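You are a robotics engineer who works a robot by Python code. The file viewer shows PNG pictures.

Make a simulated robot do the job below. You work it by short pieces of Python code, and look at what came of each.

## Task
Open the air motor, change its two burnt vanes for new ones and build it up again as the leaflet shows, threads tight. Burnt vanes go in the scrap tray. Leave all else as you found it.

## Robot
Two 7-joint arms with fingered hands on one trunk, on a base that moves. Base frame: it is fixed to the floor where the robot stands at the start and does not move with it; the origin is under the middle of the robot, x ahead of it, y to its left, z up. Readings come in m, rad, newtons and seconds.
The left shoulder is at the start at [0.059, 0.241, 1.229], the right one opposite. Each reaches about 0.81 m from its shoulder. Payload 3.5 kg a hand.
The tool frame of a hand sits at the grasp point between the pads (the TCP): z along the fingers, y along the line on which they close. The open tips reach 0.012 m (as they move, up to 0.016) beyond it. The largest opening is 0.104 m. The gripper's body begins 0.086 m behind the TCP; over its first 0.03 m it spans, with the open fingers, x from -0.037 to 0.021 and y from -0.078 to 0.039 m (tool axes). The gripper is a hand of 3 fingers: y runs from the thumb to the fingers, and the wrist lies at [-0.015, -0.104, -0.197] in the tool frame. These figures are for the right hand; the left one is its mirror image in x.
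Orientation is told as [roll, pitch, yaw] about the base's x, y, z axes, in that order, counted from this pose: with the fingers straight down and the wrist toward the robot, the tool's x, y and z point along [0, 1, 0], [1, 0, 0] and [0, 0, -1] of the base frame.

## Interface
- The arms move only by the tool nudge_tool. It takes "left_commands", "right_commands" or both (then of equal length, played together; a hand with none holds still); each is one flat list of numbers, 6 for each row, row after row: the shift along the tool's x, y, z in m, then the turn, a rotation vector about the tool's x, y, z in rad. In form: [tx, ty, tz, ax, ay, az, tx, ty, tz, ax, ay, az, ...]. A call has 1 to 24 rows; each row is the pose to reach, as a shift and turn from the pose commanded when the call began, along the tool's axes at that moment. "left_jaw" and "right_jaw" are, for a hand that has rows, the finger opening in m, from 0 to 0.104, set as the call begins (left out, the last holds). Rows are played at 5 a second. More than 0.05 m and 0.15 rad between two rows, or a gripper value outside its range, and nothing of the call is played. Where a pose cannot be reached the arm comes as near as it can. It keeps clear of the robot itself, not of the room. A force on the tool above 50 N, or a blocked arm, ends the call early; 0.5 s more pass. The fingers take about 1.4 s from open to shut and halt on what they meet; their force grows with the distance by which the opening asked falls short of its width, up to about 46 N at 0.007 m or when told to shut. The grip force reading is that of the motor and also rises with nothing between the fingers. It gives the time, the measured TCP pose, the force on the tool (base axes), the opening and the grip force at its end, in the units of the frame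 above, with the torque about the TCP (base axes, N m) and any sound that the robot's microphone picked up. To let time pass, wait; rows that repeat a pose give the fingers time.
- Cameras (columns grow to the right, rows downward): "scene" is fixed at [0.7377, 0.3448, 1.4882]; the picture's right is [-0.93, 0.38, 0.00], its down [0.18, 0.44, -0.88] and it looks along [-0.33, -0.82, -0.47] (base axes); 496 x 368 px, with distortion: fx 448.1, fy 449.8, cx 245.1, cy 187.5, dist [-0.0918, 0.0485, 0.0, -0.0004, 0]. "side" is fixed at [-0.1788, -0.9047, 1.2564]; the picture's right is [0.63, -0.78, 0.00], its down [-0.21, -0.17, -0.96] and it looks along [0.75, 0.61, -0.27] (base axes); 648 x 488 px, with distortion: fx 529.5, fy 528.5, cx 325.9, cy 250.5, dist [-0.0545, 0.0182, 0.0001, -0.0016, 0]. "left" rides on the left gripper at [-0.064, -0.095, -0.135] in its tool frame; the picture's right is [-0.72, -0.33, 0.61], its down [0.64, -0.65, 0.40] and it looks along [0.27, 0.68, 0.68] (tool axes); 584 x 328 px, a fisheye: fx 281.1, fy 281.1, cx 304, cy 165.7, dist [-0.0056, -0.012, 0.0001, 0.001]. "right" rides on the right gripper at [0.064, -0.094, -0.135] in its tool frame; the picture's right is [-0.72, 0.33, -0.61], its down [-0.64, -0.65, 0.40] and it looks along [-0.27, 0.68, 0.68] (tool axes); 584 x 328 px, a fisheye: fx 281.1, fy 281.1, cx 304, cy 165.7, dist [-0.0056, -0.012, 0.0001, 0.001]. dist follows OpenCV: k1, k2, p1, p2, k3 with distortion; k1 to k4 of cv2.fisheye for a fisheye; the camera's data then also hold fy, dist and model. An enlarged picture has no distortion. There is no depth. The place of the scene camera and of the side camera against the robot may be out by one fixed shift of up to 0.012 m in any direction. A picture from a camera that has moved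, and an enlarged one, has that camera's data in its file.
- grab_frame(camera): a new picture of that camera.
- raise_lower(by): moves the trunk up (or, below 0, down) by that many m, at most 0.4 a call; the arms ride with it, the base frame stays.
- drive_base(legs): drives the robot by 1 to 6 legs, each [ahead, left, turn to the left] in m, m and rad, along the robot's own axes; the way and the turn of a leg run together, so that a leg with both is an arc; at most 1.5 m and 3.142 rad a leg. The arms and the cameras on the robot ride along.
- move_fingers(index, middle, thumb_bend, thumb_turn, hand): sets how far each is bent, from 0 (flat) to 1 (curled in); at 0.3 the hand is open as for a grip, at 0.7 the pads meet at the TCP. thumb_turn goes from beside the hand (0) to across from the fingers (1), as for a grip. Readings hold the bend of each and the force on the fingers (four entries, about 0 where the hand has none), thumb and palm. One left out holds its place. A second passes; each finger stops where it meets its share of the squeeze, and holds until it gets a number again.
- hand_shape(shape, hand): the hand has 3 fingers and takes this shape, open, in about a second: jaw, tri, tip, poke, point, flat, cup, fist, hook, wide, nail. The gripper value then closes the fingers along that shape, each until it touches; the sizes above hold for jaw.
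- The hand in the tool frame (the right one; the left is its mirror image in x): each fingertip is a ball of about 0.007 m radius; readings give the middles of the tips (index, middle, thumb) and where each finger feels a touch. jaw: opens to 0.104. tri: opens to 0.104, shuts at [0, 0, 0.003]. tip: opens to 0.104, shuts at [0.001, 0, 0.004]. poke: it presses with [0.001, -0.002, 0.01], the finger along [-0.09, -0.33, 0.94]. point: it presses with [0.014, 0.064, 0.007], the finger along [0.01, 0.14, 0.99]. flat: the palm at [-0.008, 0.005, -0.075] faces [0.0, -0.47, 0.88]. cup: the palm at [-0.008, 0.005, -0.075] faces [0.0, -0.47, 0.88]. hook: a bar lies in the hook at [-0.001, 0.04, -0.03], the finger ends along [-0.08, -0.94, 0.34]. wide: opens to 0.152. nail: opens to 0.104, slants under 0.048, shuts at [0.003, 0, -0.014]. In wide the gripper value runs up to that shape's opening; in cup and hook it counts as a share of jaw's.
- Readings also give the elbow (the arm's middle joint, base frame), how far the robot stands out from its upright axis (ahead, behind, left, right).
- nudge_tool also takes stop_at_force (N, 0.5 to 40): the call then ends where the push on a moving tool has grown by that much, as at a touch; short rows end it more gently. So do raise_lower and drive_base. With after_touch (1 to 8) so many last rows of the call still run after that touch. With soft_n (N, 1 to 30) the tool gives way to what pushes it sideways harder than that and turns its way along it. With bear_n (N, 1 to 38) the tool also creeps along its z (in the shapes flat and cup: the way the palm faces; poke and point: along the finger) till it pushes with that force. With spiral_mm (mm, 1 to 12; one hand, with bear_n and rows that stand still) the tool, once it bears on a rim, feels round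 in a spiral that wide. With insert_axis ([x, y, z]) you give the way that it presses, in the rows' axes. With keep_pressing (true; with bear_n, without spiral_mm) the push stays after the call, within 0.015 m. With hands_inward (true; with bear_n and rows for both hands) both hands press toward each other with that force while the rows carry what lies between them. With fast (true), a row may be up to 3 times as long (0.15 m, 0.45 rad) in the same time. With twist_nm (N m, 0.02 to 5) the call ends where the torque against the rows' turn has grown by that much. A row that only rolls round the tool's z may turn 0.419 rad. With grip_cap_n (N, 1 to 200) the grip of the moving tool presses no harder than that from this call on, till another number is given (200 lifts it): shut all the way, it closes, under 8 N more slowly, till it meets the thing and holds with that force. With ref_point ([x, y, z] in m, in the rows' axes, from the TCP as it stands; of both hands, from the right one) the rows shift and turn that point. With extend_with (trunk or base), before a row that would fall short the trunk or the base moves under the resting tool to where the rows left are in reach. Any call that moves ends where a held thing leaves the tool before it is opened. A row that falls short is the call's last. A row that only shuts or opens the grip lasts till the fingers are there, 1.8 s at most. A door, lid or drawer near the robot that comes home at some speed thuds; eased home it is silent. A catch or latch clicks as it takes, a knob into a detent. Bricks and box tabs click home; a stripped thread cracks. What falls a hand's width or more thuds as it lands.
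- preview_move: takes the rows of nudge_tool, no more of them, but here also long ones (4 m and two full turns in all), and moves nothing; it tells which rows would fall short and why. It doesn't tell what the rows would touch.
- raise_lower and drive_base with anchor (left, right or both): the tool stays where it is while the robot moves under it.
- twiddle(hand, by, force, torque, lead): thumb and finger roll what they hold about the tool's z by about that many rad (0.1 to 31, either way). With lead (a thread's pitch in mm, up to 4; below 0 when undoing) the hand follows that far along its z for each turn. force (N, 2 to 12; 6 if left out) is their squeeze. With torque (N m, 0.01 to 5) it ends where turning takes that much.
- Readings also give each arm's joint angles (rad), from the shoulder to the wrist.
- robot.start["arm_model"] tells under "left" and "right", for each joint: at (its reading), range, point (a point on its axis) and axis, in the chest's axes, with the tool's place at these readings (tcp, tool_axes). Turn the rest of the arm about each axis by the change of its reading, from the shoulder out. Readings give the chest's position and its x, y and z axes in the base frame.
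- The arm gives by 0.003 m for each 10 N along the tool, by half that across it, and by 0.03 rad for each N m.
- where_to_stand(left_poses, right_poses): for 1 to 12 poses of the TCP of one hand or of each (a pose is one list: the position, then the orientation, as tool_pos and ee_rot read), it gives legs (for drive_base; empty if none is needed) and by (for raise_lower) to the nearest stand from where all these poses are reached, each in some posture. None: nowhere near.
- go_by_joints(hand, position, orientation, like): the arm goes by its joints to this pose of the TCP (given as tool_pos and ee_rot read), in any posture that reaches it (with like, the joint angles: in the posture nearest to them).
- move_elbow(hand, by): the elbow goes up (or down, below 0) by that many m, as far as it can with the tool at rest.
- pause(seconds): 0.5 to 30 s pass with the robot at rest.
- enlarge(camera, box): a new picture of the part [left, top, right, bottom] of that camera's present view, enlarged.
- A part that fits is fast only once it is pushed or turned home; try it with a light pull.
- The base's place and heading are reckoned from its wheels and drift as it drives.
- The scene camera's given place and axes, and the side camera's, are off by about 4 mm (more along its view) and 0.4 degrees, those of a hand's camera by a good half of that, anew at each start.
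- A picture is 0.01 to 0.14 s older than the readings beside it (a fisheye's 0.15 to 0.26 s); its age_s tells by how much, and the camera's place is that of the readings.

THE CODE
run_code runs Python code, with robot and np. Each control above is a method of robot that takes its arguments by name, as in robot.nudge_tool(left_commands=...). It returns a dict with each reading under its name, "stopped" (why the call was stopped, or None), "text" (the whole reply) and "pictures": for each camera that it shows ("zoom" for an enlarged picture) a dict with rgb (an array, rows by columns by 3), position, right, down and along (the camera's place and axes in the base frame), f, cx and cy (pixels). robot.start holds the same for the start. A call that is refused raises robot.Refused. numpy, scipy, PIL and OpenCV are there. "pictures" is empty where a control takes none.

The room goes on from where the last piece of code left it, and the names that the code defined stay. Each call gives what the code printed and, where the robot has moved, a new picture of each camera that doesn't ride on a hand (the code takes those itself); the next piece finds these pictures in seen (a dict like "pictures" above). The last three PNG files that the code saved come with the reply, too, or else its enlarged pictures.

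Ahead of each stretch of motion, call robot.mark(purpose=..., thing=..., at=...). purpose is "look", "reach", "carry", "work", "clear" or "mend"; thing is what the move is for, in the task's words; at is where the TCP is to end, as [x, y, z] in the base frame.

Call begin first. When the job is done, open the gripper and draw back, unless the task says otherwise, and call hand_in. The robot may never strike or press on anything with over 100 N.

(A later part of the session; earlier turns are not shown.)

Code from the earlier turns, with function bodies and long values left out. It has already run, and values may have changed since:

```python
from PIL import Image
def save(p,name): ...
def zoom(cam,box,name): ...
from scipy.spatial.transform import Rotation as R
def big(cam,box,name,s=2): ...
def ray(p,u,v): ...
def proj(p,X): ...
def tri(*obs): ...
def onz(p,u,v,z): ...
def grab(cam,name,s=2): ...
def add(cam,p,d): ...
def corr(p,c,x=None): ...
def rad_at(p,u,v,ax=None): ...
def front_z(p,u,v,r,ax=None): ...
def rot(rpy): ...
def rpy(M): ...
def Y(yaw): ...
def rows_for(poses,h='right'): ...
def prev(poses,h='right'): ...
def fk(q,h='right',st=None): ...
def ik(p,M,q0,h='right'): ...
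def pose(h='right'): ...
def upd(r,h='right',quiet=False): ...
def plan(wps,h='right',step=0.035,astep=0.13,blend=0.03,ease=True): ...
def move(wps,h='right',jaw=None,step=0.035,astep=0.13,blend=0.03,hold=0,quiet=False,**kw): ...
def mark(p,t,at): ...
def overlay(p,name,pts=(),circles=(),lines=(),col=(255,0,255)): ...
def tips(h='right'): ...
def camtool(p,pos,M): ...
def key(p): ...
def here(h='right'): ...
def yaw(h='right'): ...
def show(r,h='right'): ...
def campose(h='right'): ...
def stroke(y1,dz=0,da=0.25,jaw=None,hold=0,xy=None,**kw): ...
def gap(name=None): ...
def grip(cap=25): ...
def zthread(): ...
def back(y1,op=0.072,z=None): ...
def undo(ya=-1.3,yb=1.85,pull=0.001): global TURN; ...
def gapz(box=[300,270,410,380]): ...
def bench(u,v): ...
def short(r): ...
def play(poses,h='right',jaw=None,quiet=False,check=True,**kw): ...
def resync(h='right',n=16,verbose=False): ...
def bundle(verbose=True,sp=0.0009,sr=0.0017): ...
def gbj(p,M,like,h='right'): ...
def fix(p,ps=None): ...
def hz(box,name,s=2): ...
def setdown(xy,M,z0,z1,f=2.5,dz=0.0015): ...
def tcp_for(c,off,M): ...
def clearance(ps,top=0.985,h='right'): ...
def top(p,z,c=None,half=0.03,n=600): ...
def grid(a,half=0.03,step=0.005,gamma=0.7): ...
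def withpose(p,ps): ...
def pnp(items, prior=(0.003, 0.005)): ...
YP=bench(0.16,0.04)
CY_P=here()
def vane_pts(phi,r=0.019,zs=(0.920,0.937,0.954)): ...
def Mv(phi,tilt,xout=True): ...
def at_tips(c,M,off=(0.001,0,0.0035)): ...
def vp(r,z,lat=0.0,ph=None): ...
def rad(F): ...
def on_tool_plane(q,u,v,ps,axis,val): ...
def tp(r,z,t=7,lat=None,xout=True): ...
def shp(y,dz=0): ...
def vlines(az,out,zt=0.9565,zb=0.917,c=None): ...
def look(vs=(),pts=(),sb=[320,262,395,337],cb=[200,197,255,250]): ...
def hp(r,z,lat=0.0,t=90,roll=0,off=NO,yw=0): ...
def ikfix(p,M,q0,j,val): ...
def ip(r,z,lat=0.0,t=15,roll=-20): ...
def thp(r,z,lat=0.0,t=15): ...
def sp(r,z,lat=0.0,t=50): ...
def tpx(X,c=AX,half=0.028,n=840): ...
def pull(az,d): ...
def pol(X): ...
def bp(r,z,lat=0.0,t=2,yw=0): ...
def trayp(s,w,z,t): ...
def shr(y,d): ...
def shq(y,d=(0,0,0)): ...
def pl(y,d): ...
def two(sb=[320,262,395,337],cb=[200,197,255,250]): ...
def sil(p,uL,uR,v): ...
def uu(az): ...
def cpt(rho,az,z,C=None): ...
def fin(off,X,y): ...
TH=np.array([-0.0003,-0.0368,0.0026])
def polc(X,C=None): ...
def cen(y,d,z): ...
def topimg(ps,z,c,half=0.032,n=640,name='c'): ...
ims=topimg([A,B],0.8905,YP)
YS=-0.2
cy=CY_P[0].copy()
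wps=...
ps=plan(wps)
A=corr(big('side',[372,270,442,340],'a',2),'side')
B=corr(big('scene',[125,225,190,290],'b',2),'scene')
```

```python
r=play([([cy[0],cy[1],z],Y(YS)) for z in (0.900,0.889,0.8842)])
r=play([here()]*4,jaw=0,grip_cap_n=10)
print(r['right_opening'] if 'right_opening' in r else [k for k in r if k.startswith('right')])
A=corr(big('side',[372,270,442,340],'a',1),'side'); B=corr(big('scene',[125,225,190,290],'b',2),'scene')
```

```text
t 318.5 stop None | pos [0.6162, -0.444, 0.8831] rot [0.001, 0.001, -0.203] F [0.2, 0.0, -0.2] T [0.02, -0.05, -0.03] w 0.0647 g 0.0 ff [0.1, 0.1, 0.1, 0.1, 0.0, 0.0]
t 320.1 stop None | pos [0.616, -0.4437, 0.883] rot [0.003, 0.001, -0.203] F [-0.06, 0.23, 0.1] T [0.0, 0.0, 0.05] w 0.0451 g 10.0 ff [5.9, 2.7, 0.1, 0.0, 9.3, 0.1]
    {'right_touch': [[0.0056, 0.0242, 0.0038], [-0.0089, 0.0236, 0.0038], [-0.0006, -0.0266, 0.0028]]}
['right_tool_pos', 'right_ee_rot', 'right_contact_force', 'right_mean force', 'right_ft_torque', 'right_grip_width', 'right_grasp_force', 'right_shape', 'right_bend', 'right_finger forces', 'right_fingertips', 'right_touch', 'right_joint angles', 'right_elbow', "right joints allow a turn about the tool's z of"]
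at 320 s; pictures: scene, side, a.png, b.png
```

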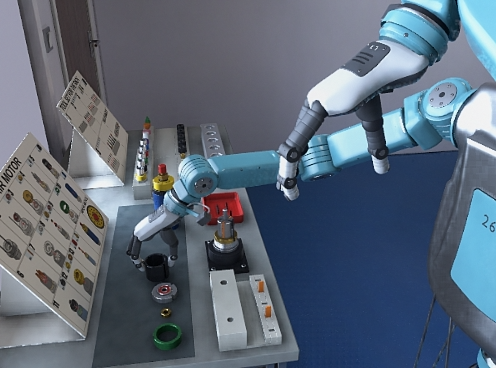

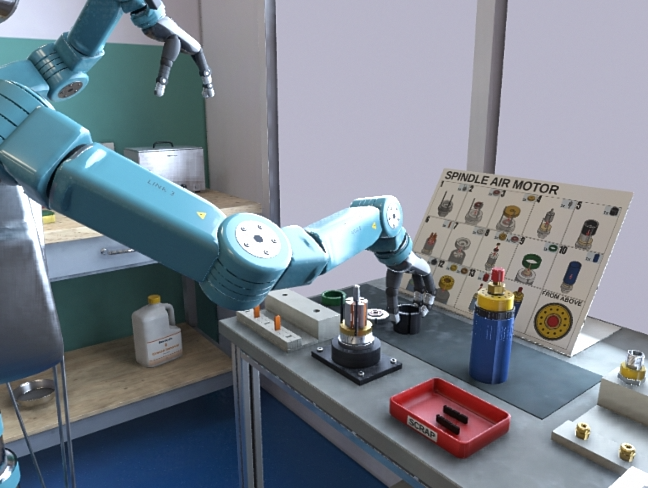

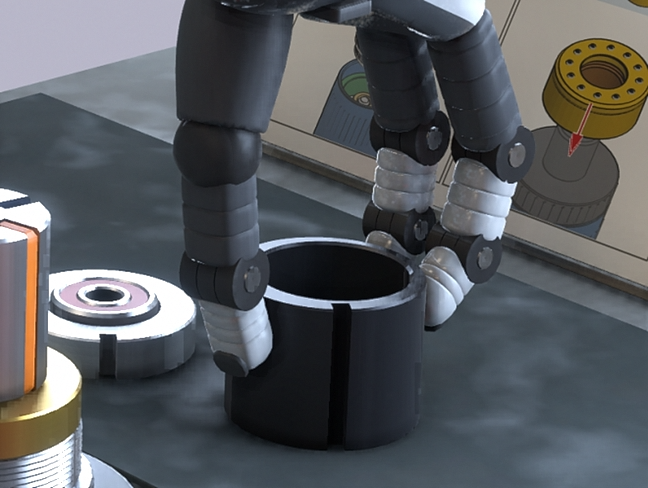

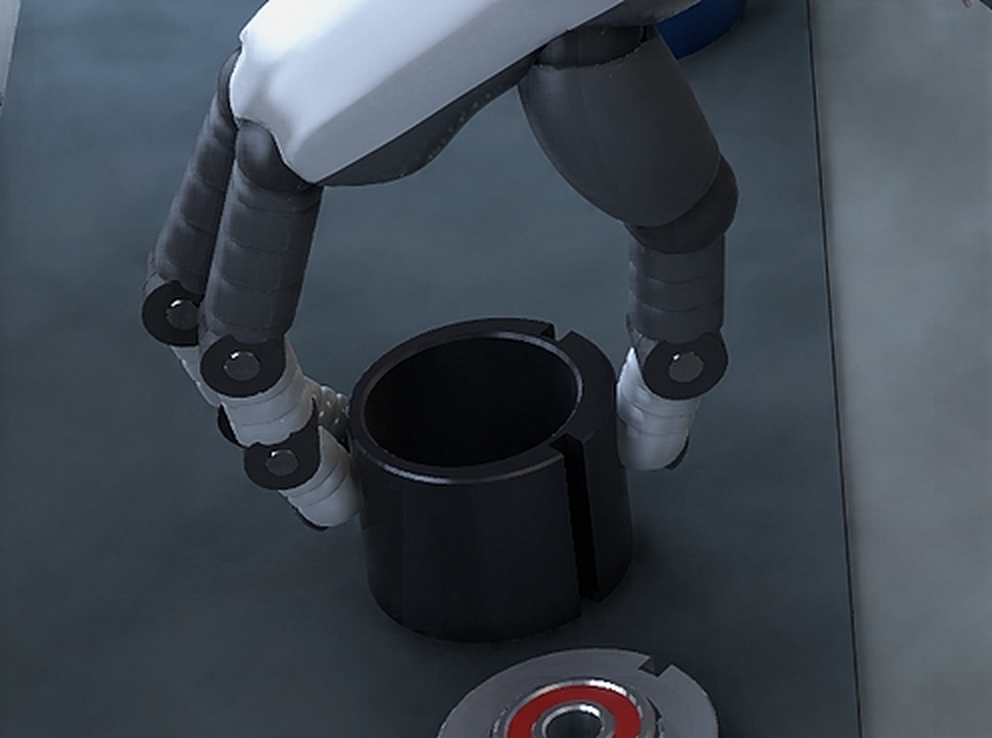

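```python
YC=-0.245
tgt=np.array([0.4530,-0.4455])
mark('carry','cylinder',[0.453,-0.4455,0.951])
wps=[([cy[0],cy[1],0.915],Y(YS)),([0.59,-0.445,0.985],Y(-0.21)),([0.53,-0.4455,1.034],Y(-0.23)),([tgt[0],tgt[1],1.034],Y(YC)),([tgt[0],tgt[1],1.021],Y(YC))]
r=move(wps,blend=0.02)
A=corr(big('side',[325,250,390,320],'a',2),'side'); B=corr(big('scene',[198,178,252,238],'b',2),'scene')
```

```text
t 322.5 stop None | pos [0.4516, -0.4458, 1.018] rot [-0.005, -0.004, -0.241] F [-0.1, -1.2, -2.1] T [-0.01, -0.03, 0.01] w 0.0444 g 10.6 ff [5.9, 2.9, 0.0, 0.0, 8.6, 0.1]
    {'right_touch': [[0.0057, 0.0238, 0.0037], [-0.0093, 0.0243, 0.0032], [-0.0004, -0.0266, 0.0029]]}
at 322 s; pictures: scene, side, a.png, b.png
```

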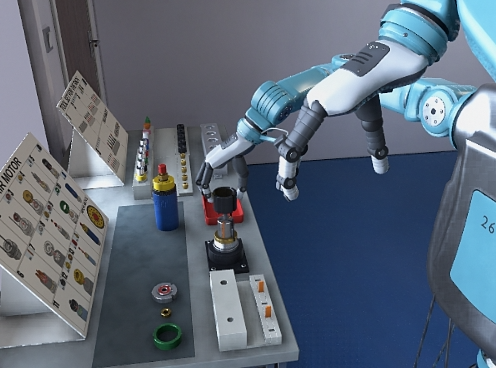

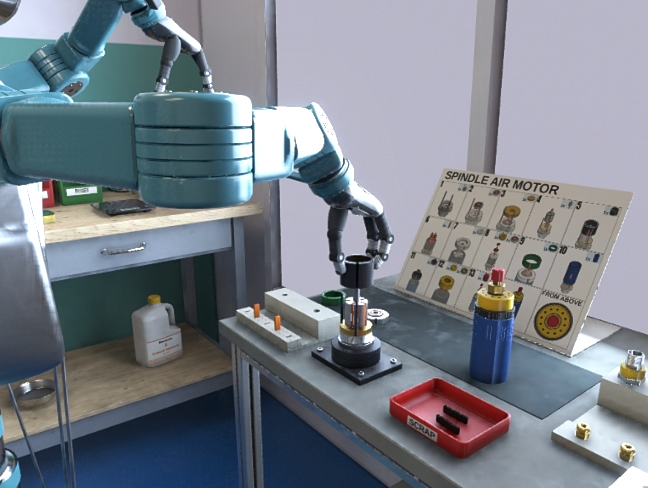

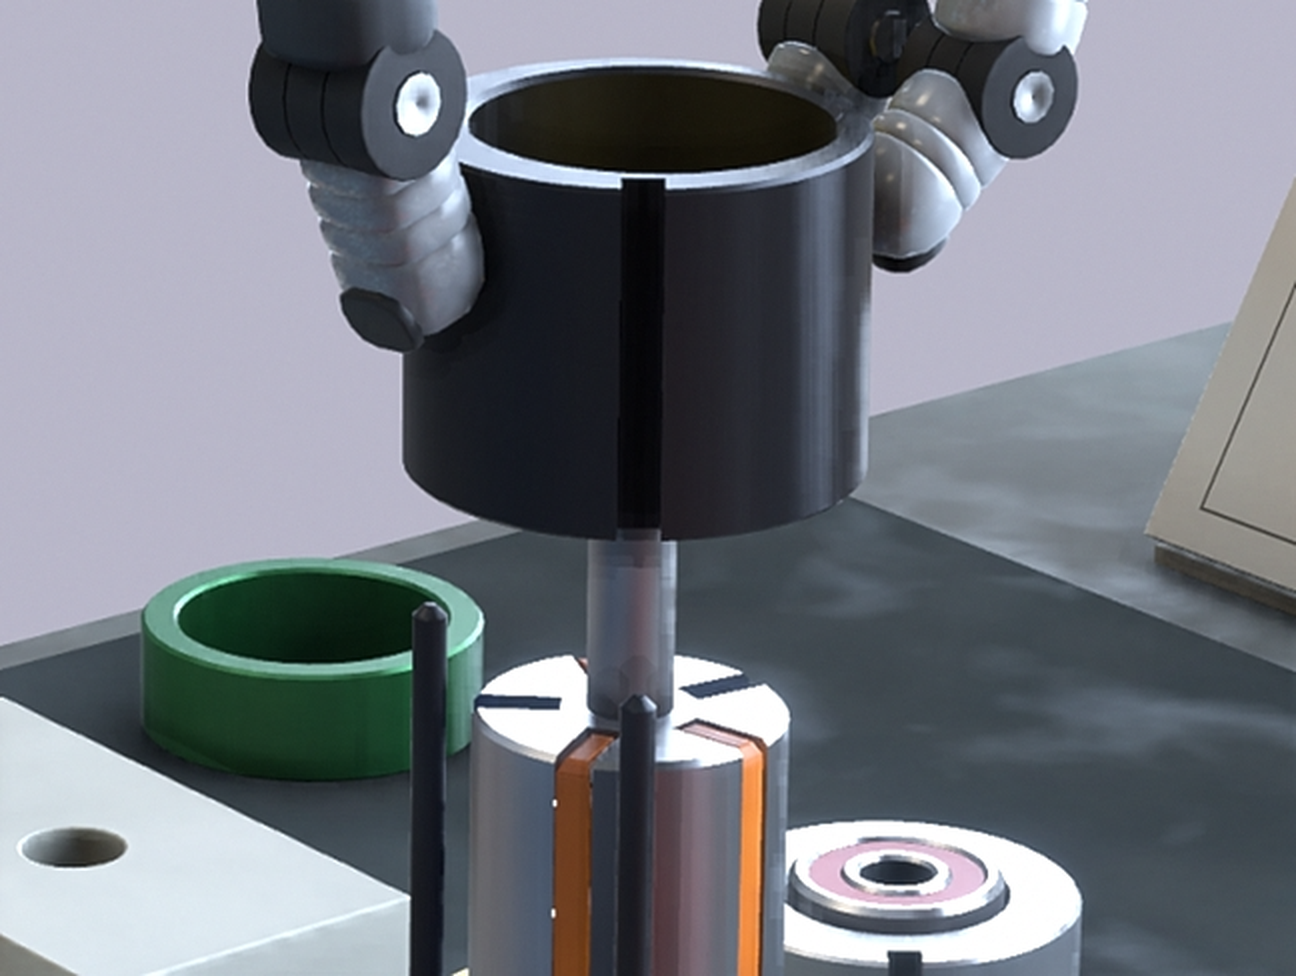

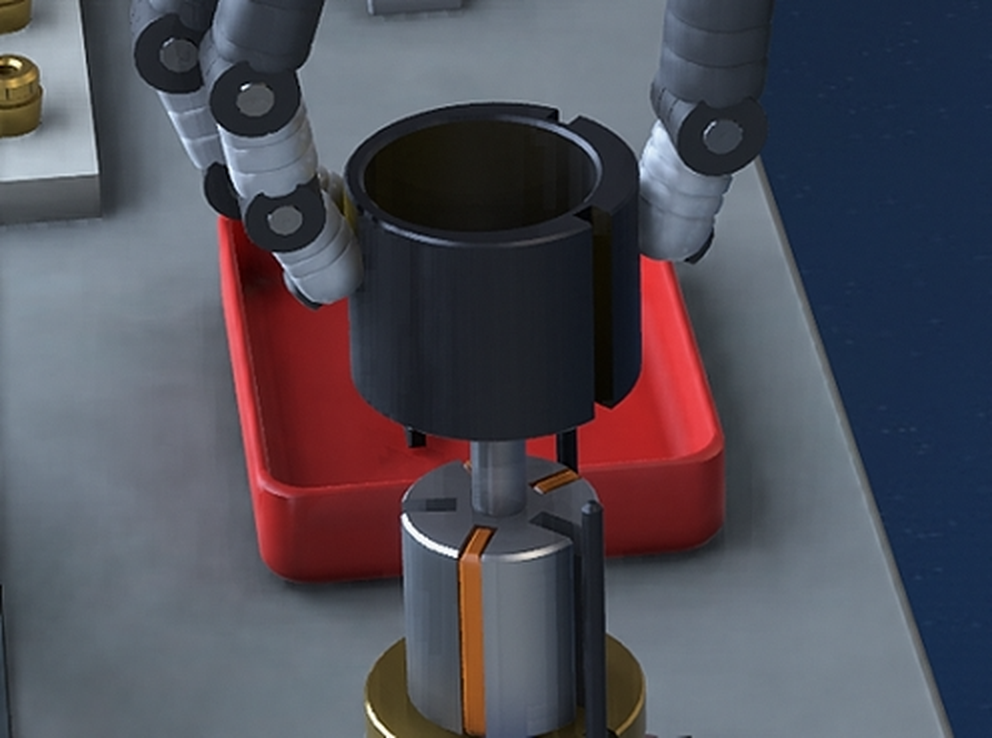

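```python
from scipy.optimize import least_squares
def body(x):
    # x: cx,cy,cz(bottom),tx,ty,theta
    Rm=R.from_rotvec([x[3],x[4],0]).as_matrix()@R.from_rotvec([0,0,x[5]]).as_matrix()
    return np.array(x[:3]),Rm
def notch(k,rr,s,h,hw=0.0024,sep=100):
    a=np.radians(sep*k); er=np.array([np.cos(a),np.sin(a),0]); et=np.array([-np.sin(a),np.cos(a),0])
    return er*np.sqrt(max(rr**2-(hw**2 if rr>0.024 else 0),0))+et*s*hw+np.array([0,0,h])
def pj(p,X):
    q=np.asarray(proj(p,np.asarray(X,float))).reshape(-1); return q[:2]
def axis_dist(p,u,v,c,a):
    o,d=ray(p,u,v) if isinstance(ray(p,u,v),tuple) else (np.array(p['position']),ray(p,u,v))
    n=np.cross(d,a); n/=np.linalg.norm(n); return float((o-c)@n)
print(ray(A,600,400), pj(A,[0.4513,-0.4468,0.957]))
def fitcyl(ptobs,silobs,x0,Rr=0.026,prior_t=0.05):
    def f(x):
        c,Rm=body(x); res=[]
        for p,uv,L,sc in ptobs: res+=list((pj(p,c+Rm@L)-np.array(uv))/sc)
        for p,u,v in silobs: res.append((abs(axis_dist(p,u,v,c,Rm[:,2]))-Rr)*1000)
        res+=[x[3]/prior_t*0.1,x[4]/prior_t*0.1]
        return res
    s=least_squares(f,x0,x_scale=[.001,.001,.001,.01,.01,.01])
    print('centre',s.x[:3].round(4),'tilt deg',np.degrees(s.x[3:5]).round(2),'theta',round(np.degrees(s.x[5]),2),'rms mm',round(float(np.sqrt(np.mean(s.fun**2))),3))
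    return s.x,s.fun
H=0.0403
ptobs=[(A,(622,180),notch(1,0.0215,-1,H),8.8),(A,(665,179),notch(1,0.0215,1,H),8.8),(A,(616,541),notch(1,0.026,-1,0),8.8),(A,(661,540),notch(1,0.026,1,0),8.8),
 (B,(571,214),notch(0,0.0215,-1,H),5.5),(B,(589,205),notch(0,0.0215,1,H),5.5),(B,(594,420),notch(0,0.026,-1,0),5.5),(B,(614,407),notch(0,0.026,1,0),5.5),
 (B,(559,109),notch(1,0.0255,1,H),5.5),(B,(581,115),notch(1,0.0255,-1,H),5.5)]
silobs=[(A,403,450),(A,867,460),(A,873,150),(B,345,190),(B,638,190),(B,352,370),(B,641,355)]
x,fn=fitcyl(ptobs,silobs,[0.452,-0.447,0.985,0,0,np.radians(118)]); print(fn.round(2))
c,Rm=body(x)
for k in (0,1): print('notch centre',(c+Rm@notch(k,0.0238,0,0)).round(4))
print('pin119',tri((A,430,603),(B,591,503)), 'pin218',onz(A,638,696,0.9674))
```

```text
(array([-0.1846, -0.9024,  1.258 ]), array([ 0.7672,  0.5557, -0.3203])) [630.9632 705.8224]
centre [ 0.4512 -0.4468  0.986 ] tilt deg [0.18 0.12] theta 116.47 rms mm 0.253
[ 0.02 -0.44  0.2  -0.23 -0.12  0.1  -0.22  0.32  0.22 -0.04  0.36 -0.26  0.08  0.29 -0.22  0.7  -0.13 -0.23 -0.03 -0.14  0.05 -0.07 -0.48 -0.23
 -0.32 -0.14 -0.17  0.01  0.  ]
notch centre [ 0.4406 -0.4255  0.9861]
notch centre [ 0.432 -0.461  0.986]
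pin119 (array([ 0.4414, -0.4256,  0.9673]), [0.0001, 0.0001]) pin218 [ 0.4322 -0.4614  0.9674]
at 322 s; pictures: none, as the robot has not moved
```

```python
tgt=tgt+np.array([0.0008,0])
r=play([([tgt[0],tgt[1],z],Y(YC)) for z in (1.012,1.006,1.0045)],stop_at_force=4)
A=corr(big('side',[325,258,390,328],'a',2),'side'); B=corr(big('scene',[198,183,252,243],'b',2),'scene')
```

```text
t 323.8 stop None | pos [0.4528, -0.4452, 1.0027] rot [-0.005, -0.002, -0.241] F [-0.4, 0.7, -3.3] T [0.01, -0.01, -0.02] w 0.0444 g 10.2 ff [5.9, 2.9, 0.1, 0.0, 8.6, 0.1]
    {'right_touch': [[0.0043, 0.0242, 0.0036], [-0.0087, 0.0247, 0.0037], [-0.0009, -0.0262, 0.0032]]}
at 324 s; pictures: scene, side, a.png, b.png
```

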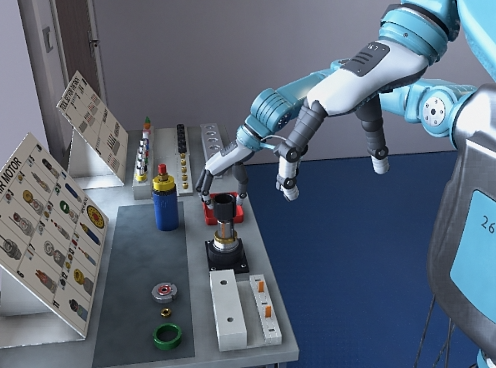

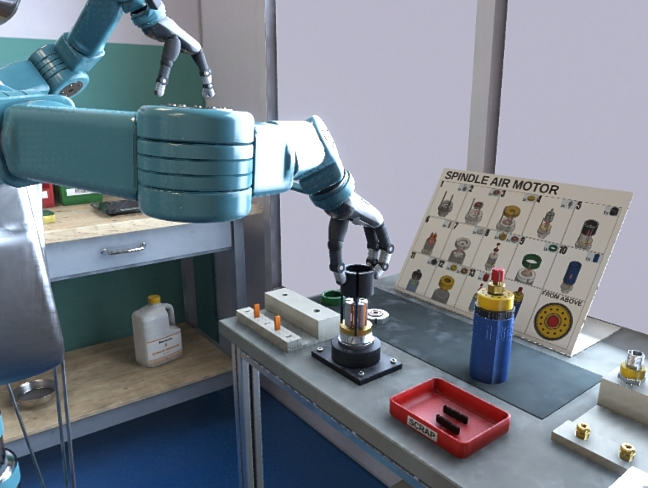

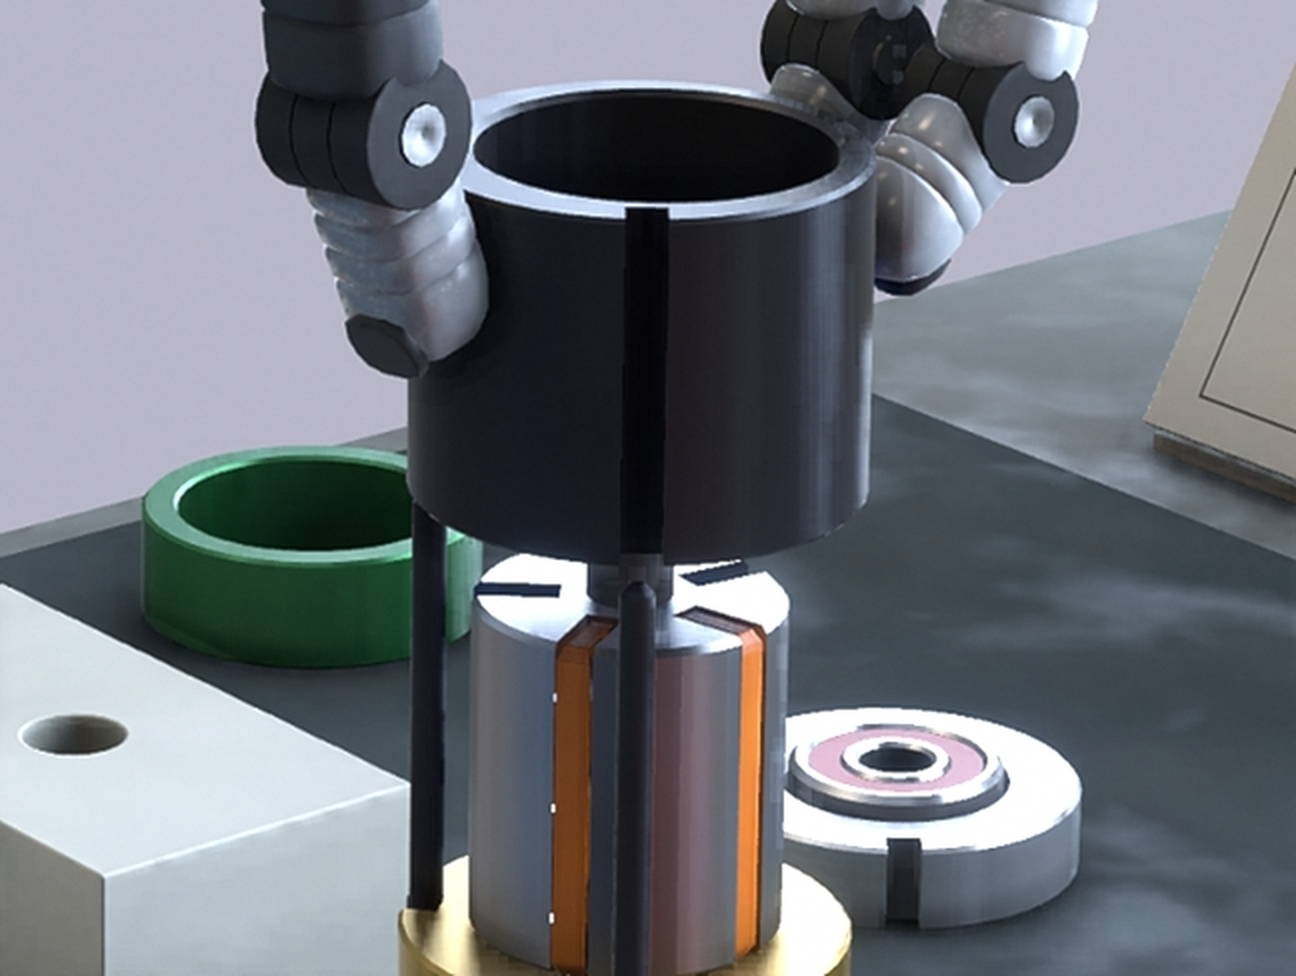

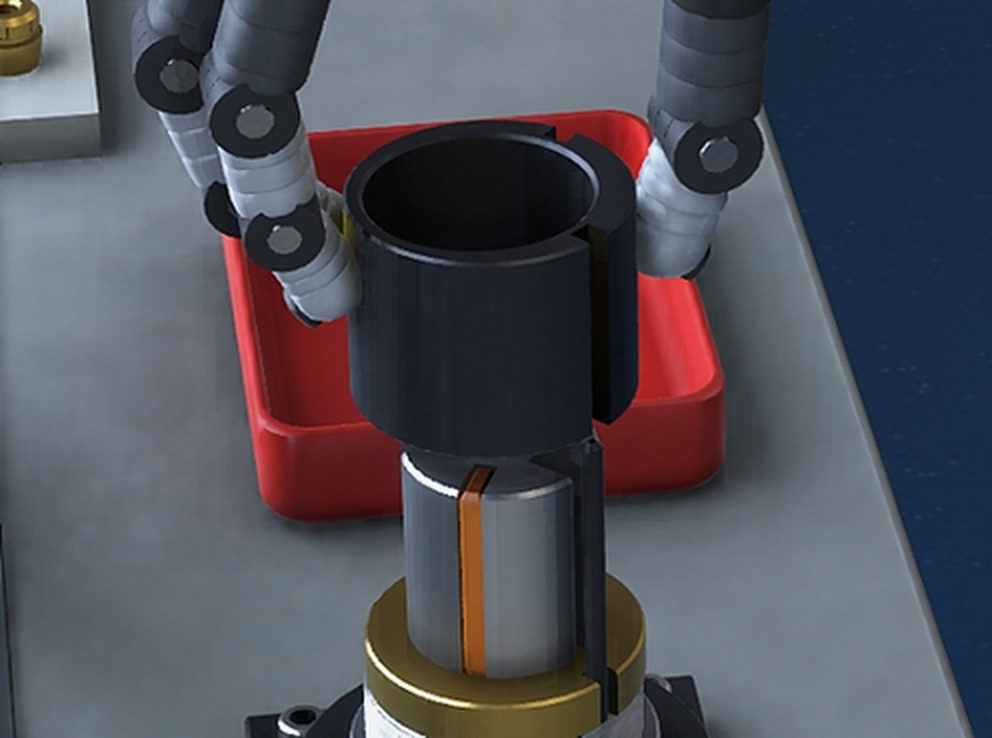

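```python
tgt=tgt+0.0003*uu(140)[:2]
r=play([([tgt[0],tgt[1],z],Y(YC)) for z in (1.002,0.9995,0.997,0.9945,0.992,0.9895,0.987,0.984)],stop_at_force=3.5)
A=corr(big('side',[325,266,390,336],'a',2),'side'); B=corr(big('scene',[198,188,252,248],'b',2),'scene')
```

```text
t 325.7 stop None | pos [0.4525, -0.4465, 0.9843] rot [-0.005, -0.002, -0.243] F [0.5, -1.0, -2.2] T [0.01, -0.01, -0.01] w 0.0444 g 10.4 ff [6.2, 2.9, 0.1, 0.1, 8.8, 0.0]
    {'right_touch': [[0.005, 0.0247, 0.0035], [-0.0092, 0.0235, 0.0028], [0.0012, -0.0262, 0.0034]]}
at 326 s; pictures: scene, side, a.png, b.png
```

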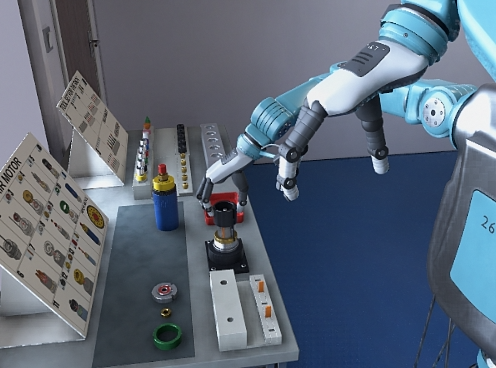

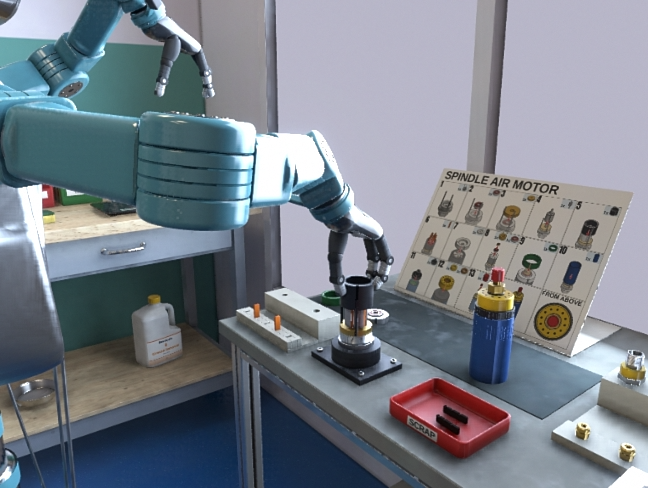

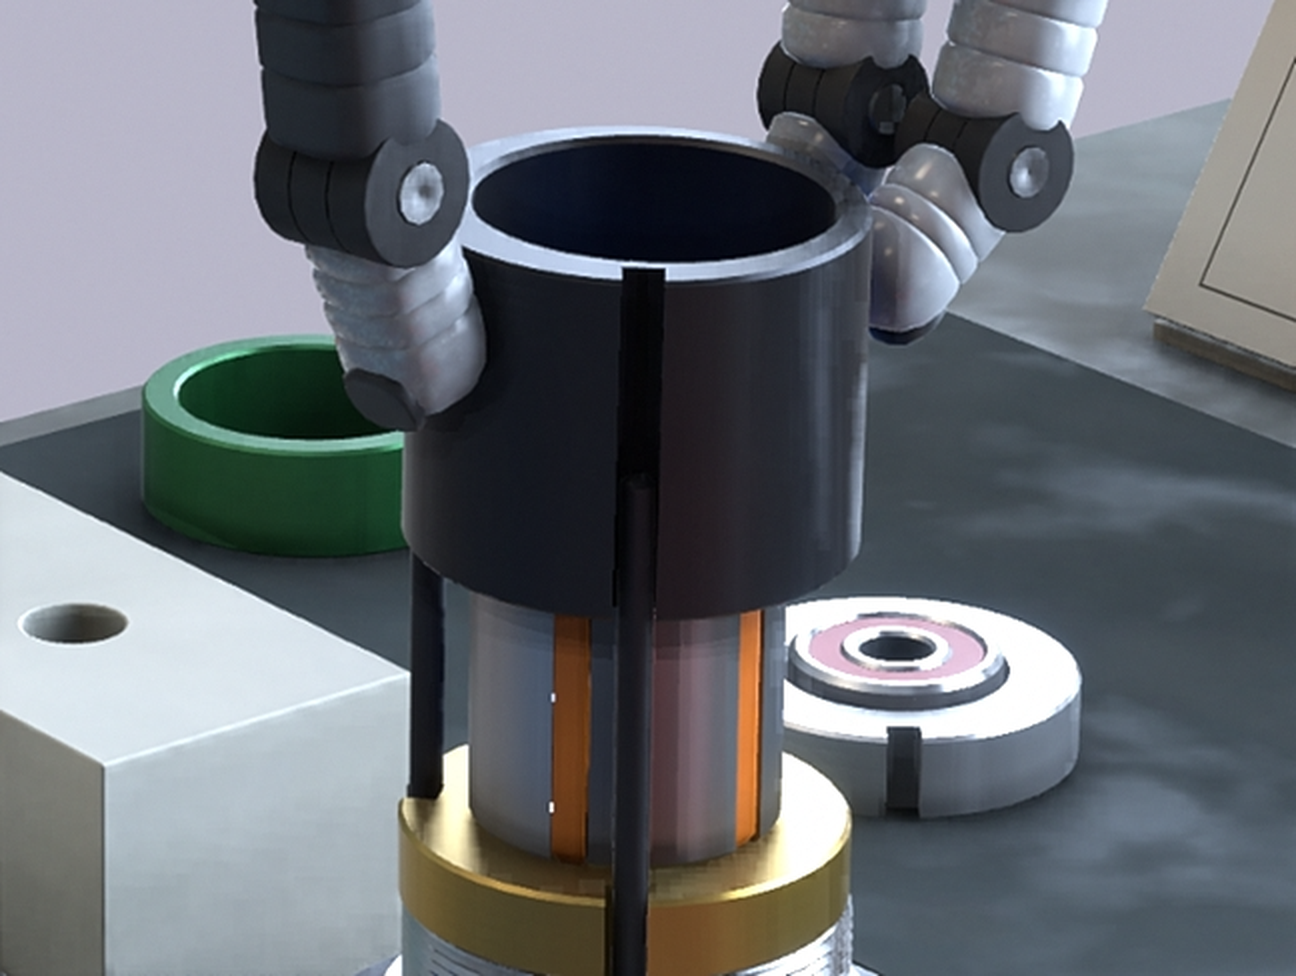

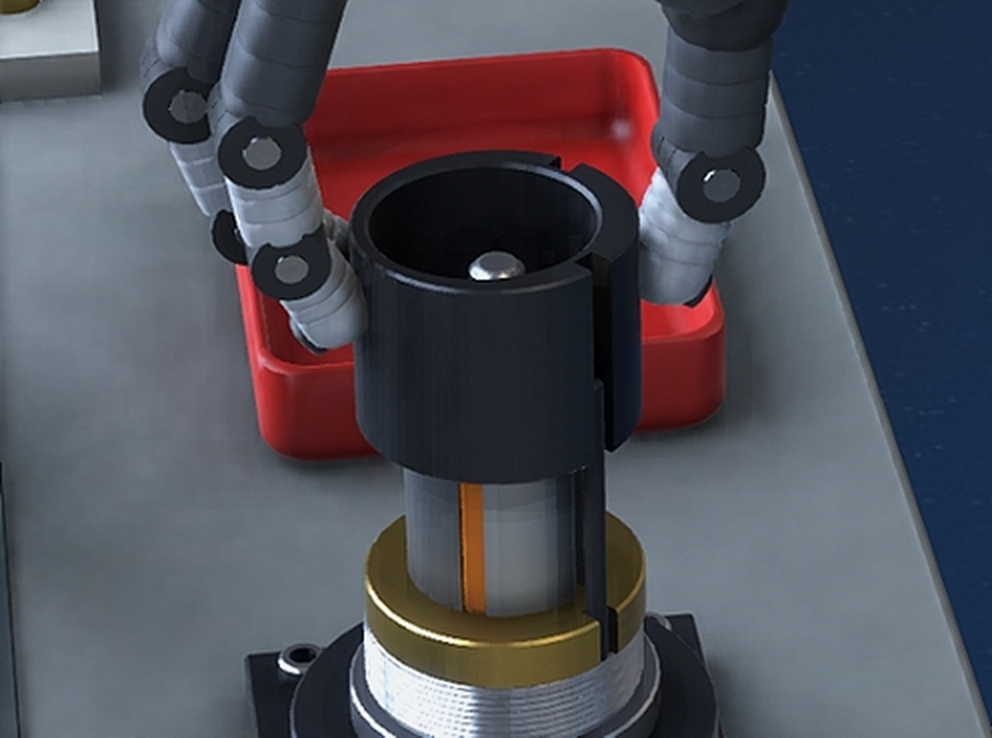

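```python
r=play([([tgt[0],tgt[1],z],Y(YC)) for z in (0.979,0.974,0.969,0.964,0.959,0.955,0.9525,0.9505,0.949,0.9475)],stop_at_force=4.5)
print(here()[0])
A=corr(big('side',[325,276,390,346],'a',2),'side'); B=corr(big('scene',[198,195,252,255],'b',2),'scene')
```

```text
t 328.5 stop stopped in row 10 (right hand): the force on the tool changed by as much as was asked; the commanded pose now lies on the row's line, as far along as the tool got | pos [0.4524, -0.4456, 0.9501] rot [-0.005, -0.004, -0.243] F [-0.4, 1.0, -1.1] T [0.0, -0.04, -0.01] w 0.0433 g 10.3 ff [6.2, 3.2, 0.1, 0.0, 9.1, 0.1]
    {'right_touch': [[0.0057, 0.0254, 0.0042], [-0.0096, 0.0236, 0.0041], [0.0, -0.0264, 0.0025]], 'stopped in row 10 (right hand)': "the force on the tool changed by as much as was asked; the commanded pose now lies on the row's line, as far along as the tool got"}
   cmd (array([ 0.4532, -0.4458,  0.9501]), array([-0.0007, -0.0003, -0.2468]))
[ 0.4532 -0.4458  0.9501]
at 328 s; pictures: scene, side, a.png, b.png
```

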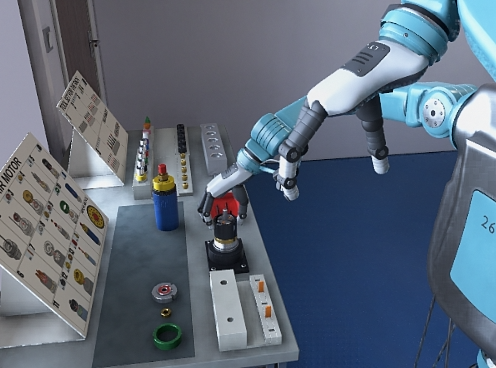

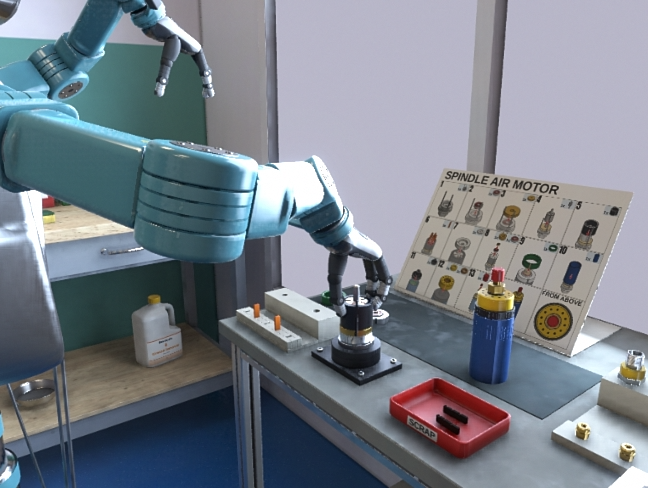

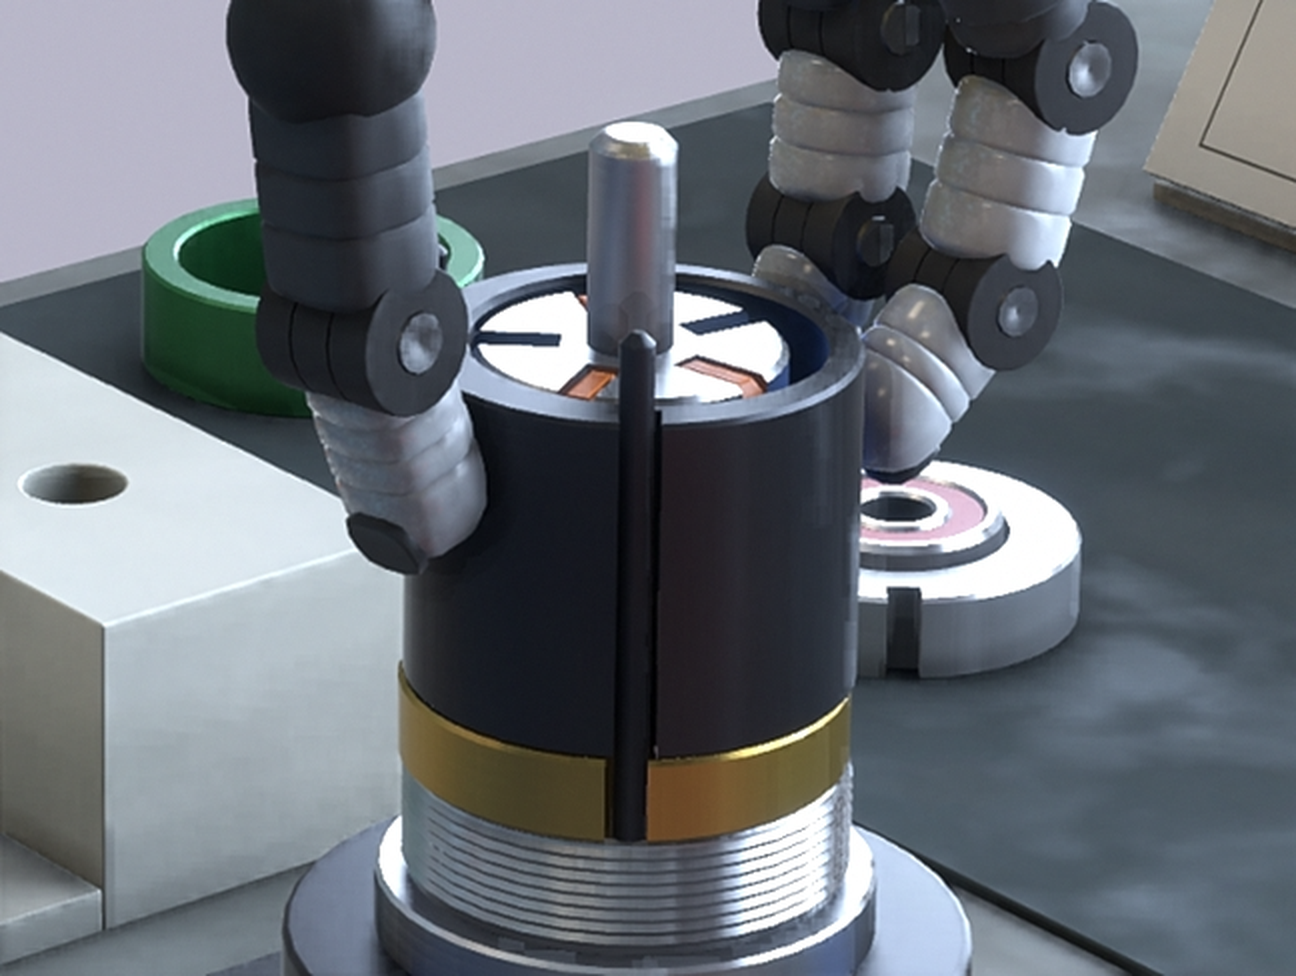

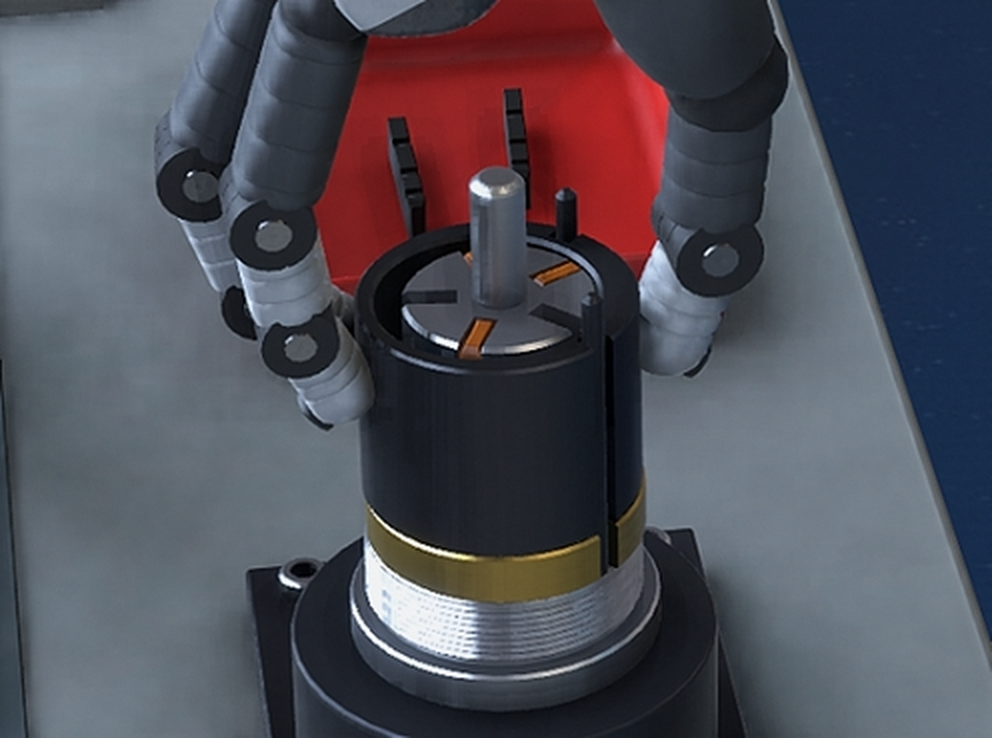

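```python
mark('clear','cylinder',[0.45,-0.42,1.01])
r=play([here()]*2,jaw=0.066)
r=move([([0.453,-0.4458,0.995],Y(YC+0.05)),([0.449,-0.415,1.018],Y(0.2)),([0.441,-0.355,1.01],Y(0.75))],blend=0.02)
A=corr(big('side',[240,290,300,345],'a',2),'side'); B=corr(big('scene',[243,272,288,328],'b',2),'scene')
Hc=corr(hz([150,60,450,328],'c',2),'right')
```

```text
t 329.8 stop None | pos [0.4514, -0.4455, 0.9497] rot [-0.005, -0.002, -0.241] F [0.0, -0.14, -0.09] T [-0.02, 0.0, 0.03] w 0.0663 g 0.1 ff [0.0, 0.0, 0.0, 0.0, 0.0, 0.0]
t 332.3 stop None | pos [0.4414, -0.3537, 1.0096] rot [-0.004, 0.001, 0.752] F [0.5, 0.1, -0.4] T [-0.03, 0.02, -0.04] w 0.0663 g 0.0 ff [0.0, 0.1, 0.0, 0.0, 0.0, 0.1]
at 332 s; pictures: scene, side, a.png, b.png, c.png
```

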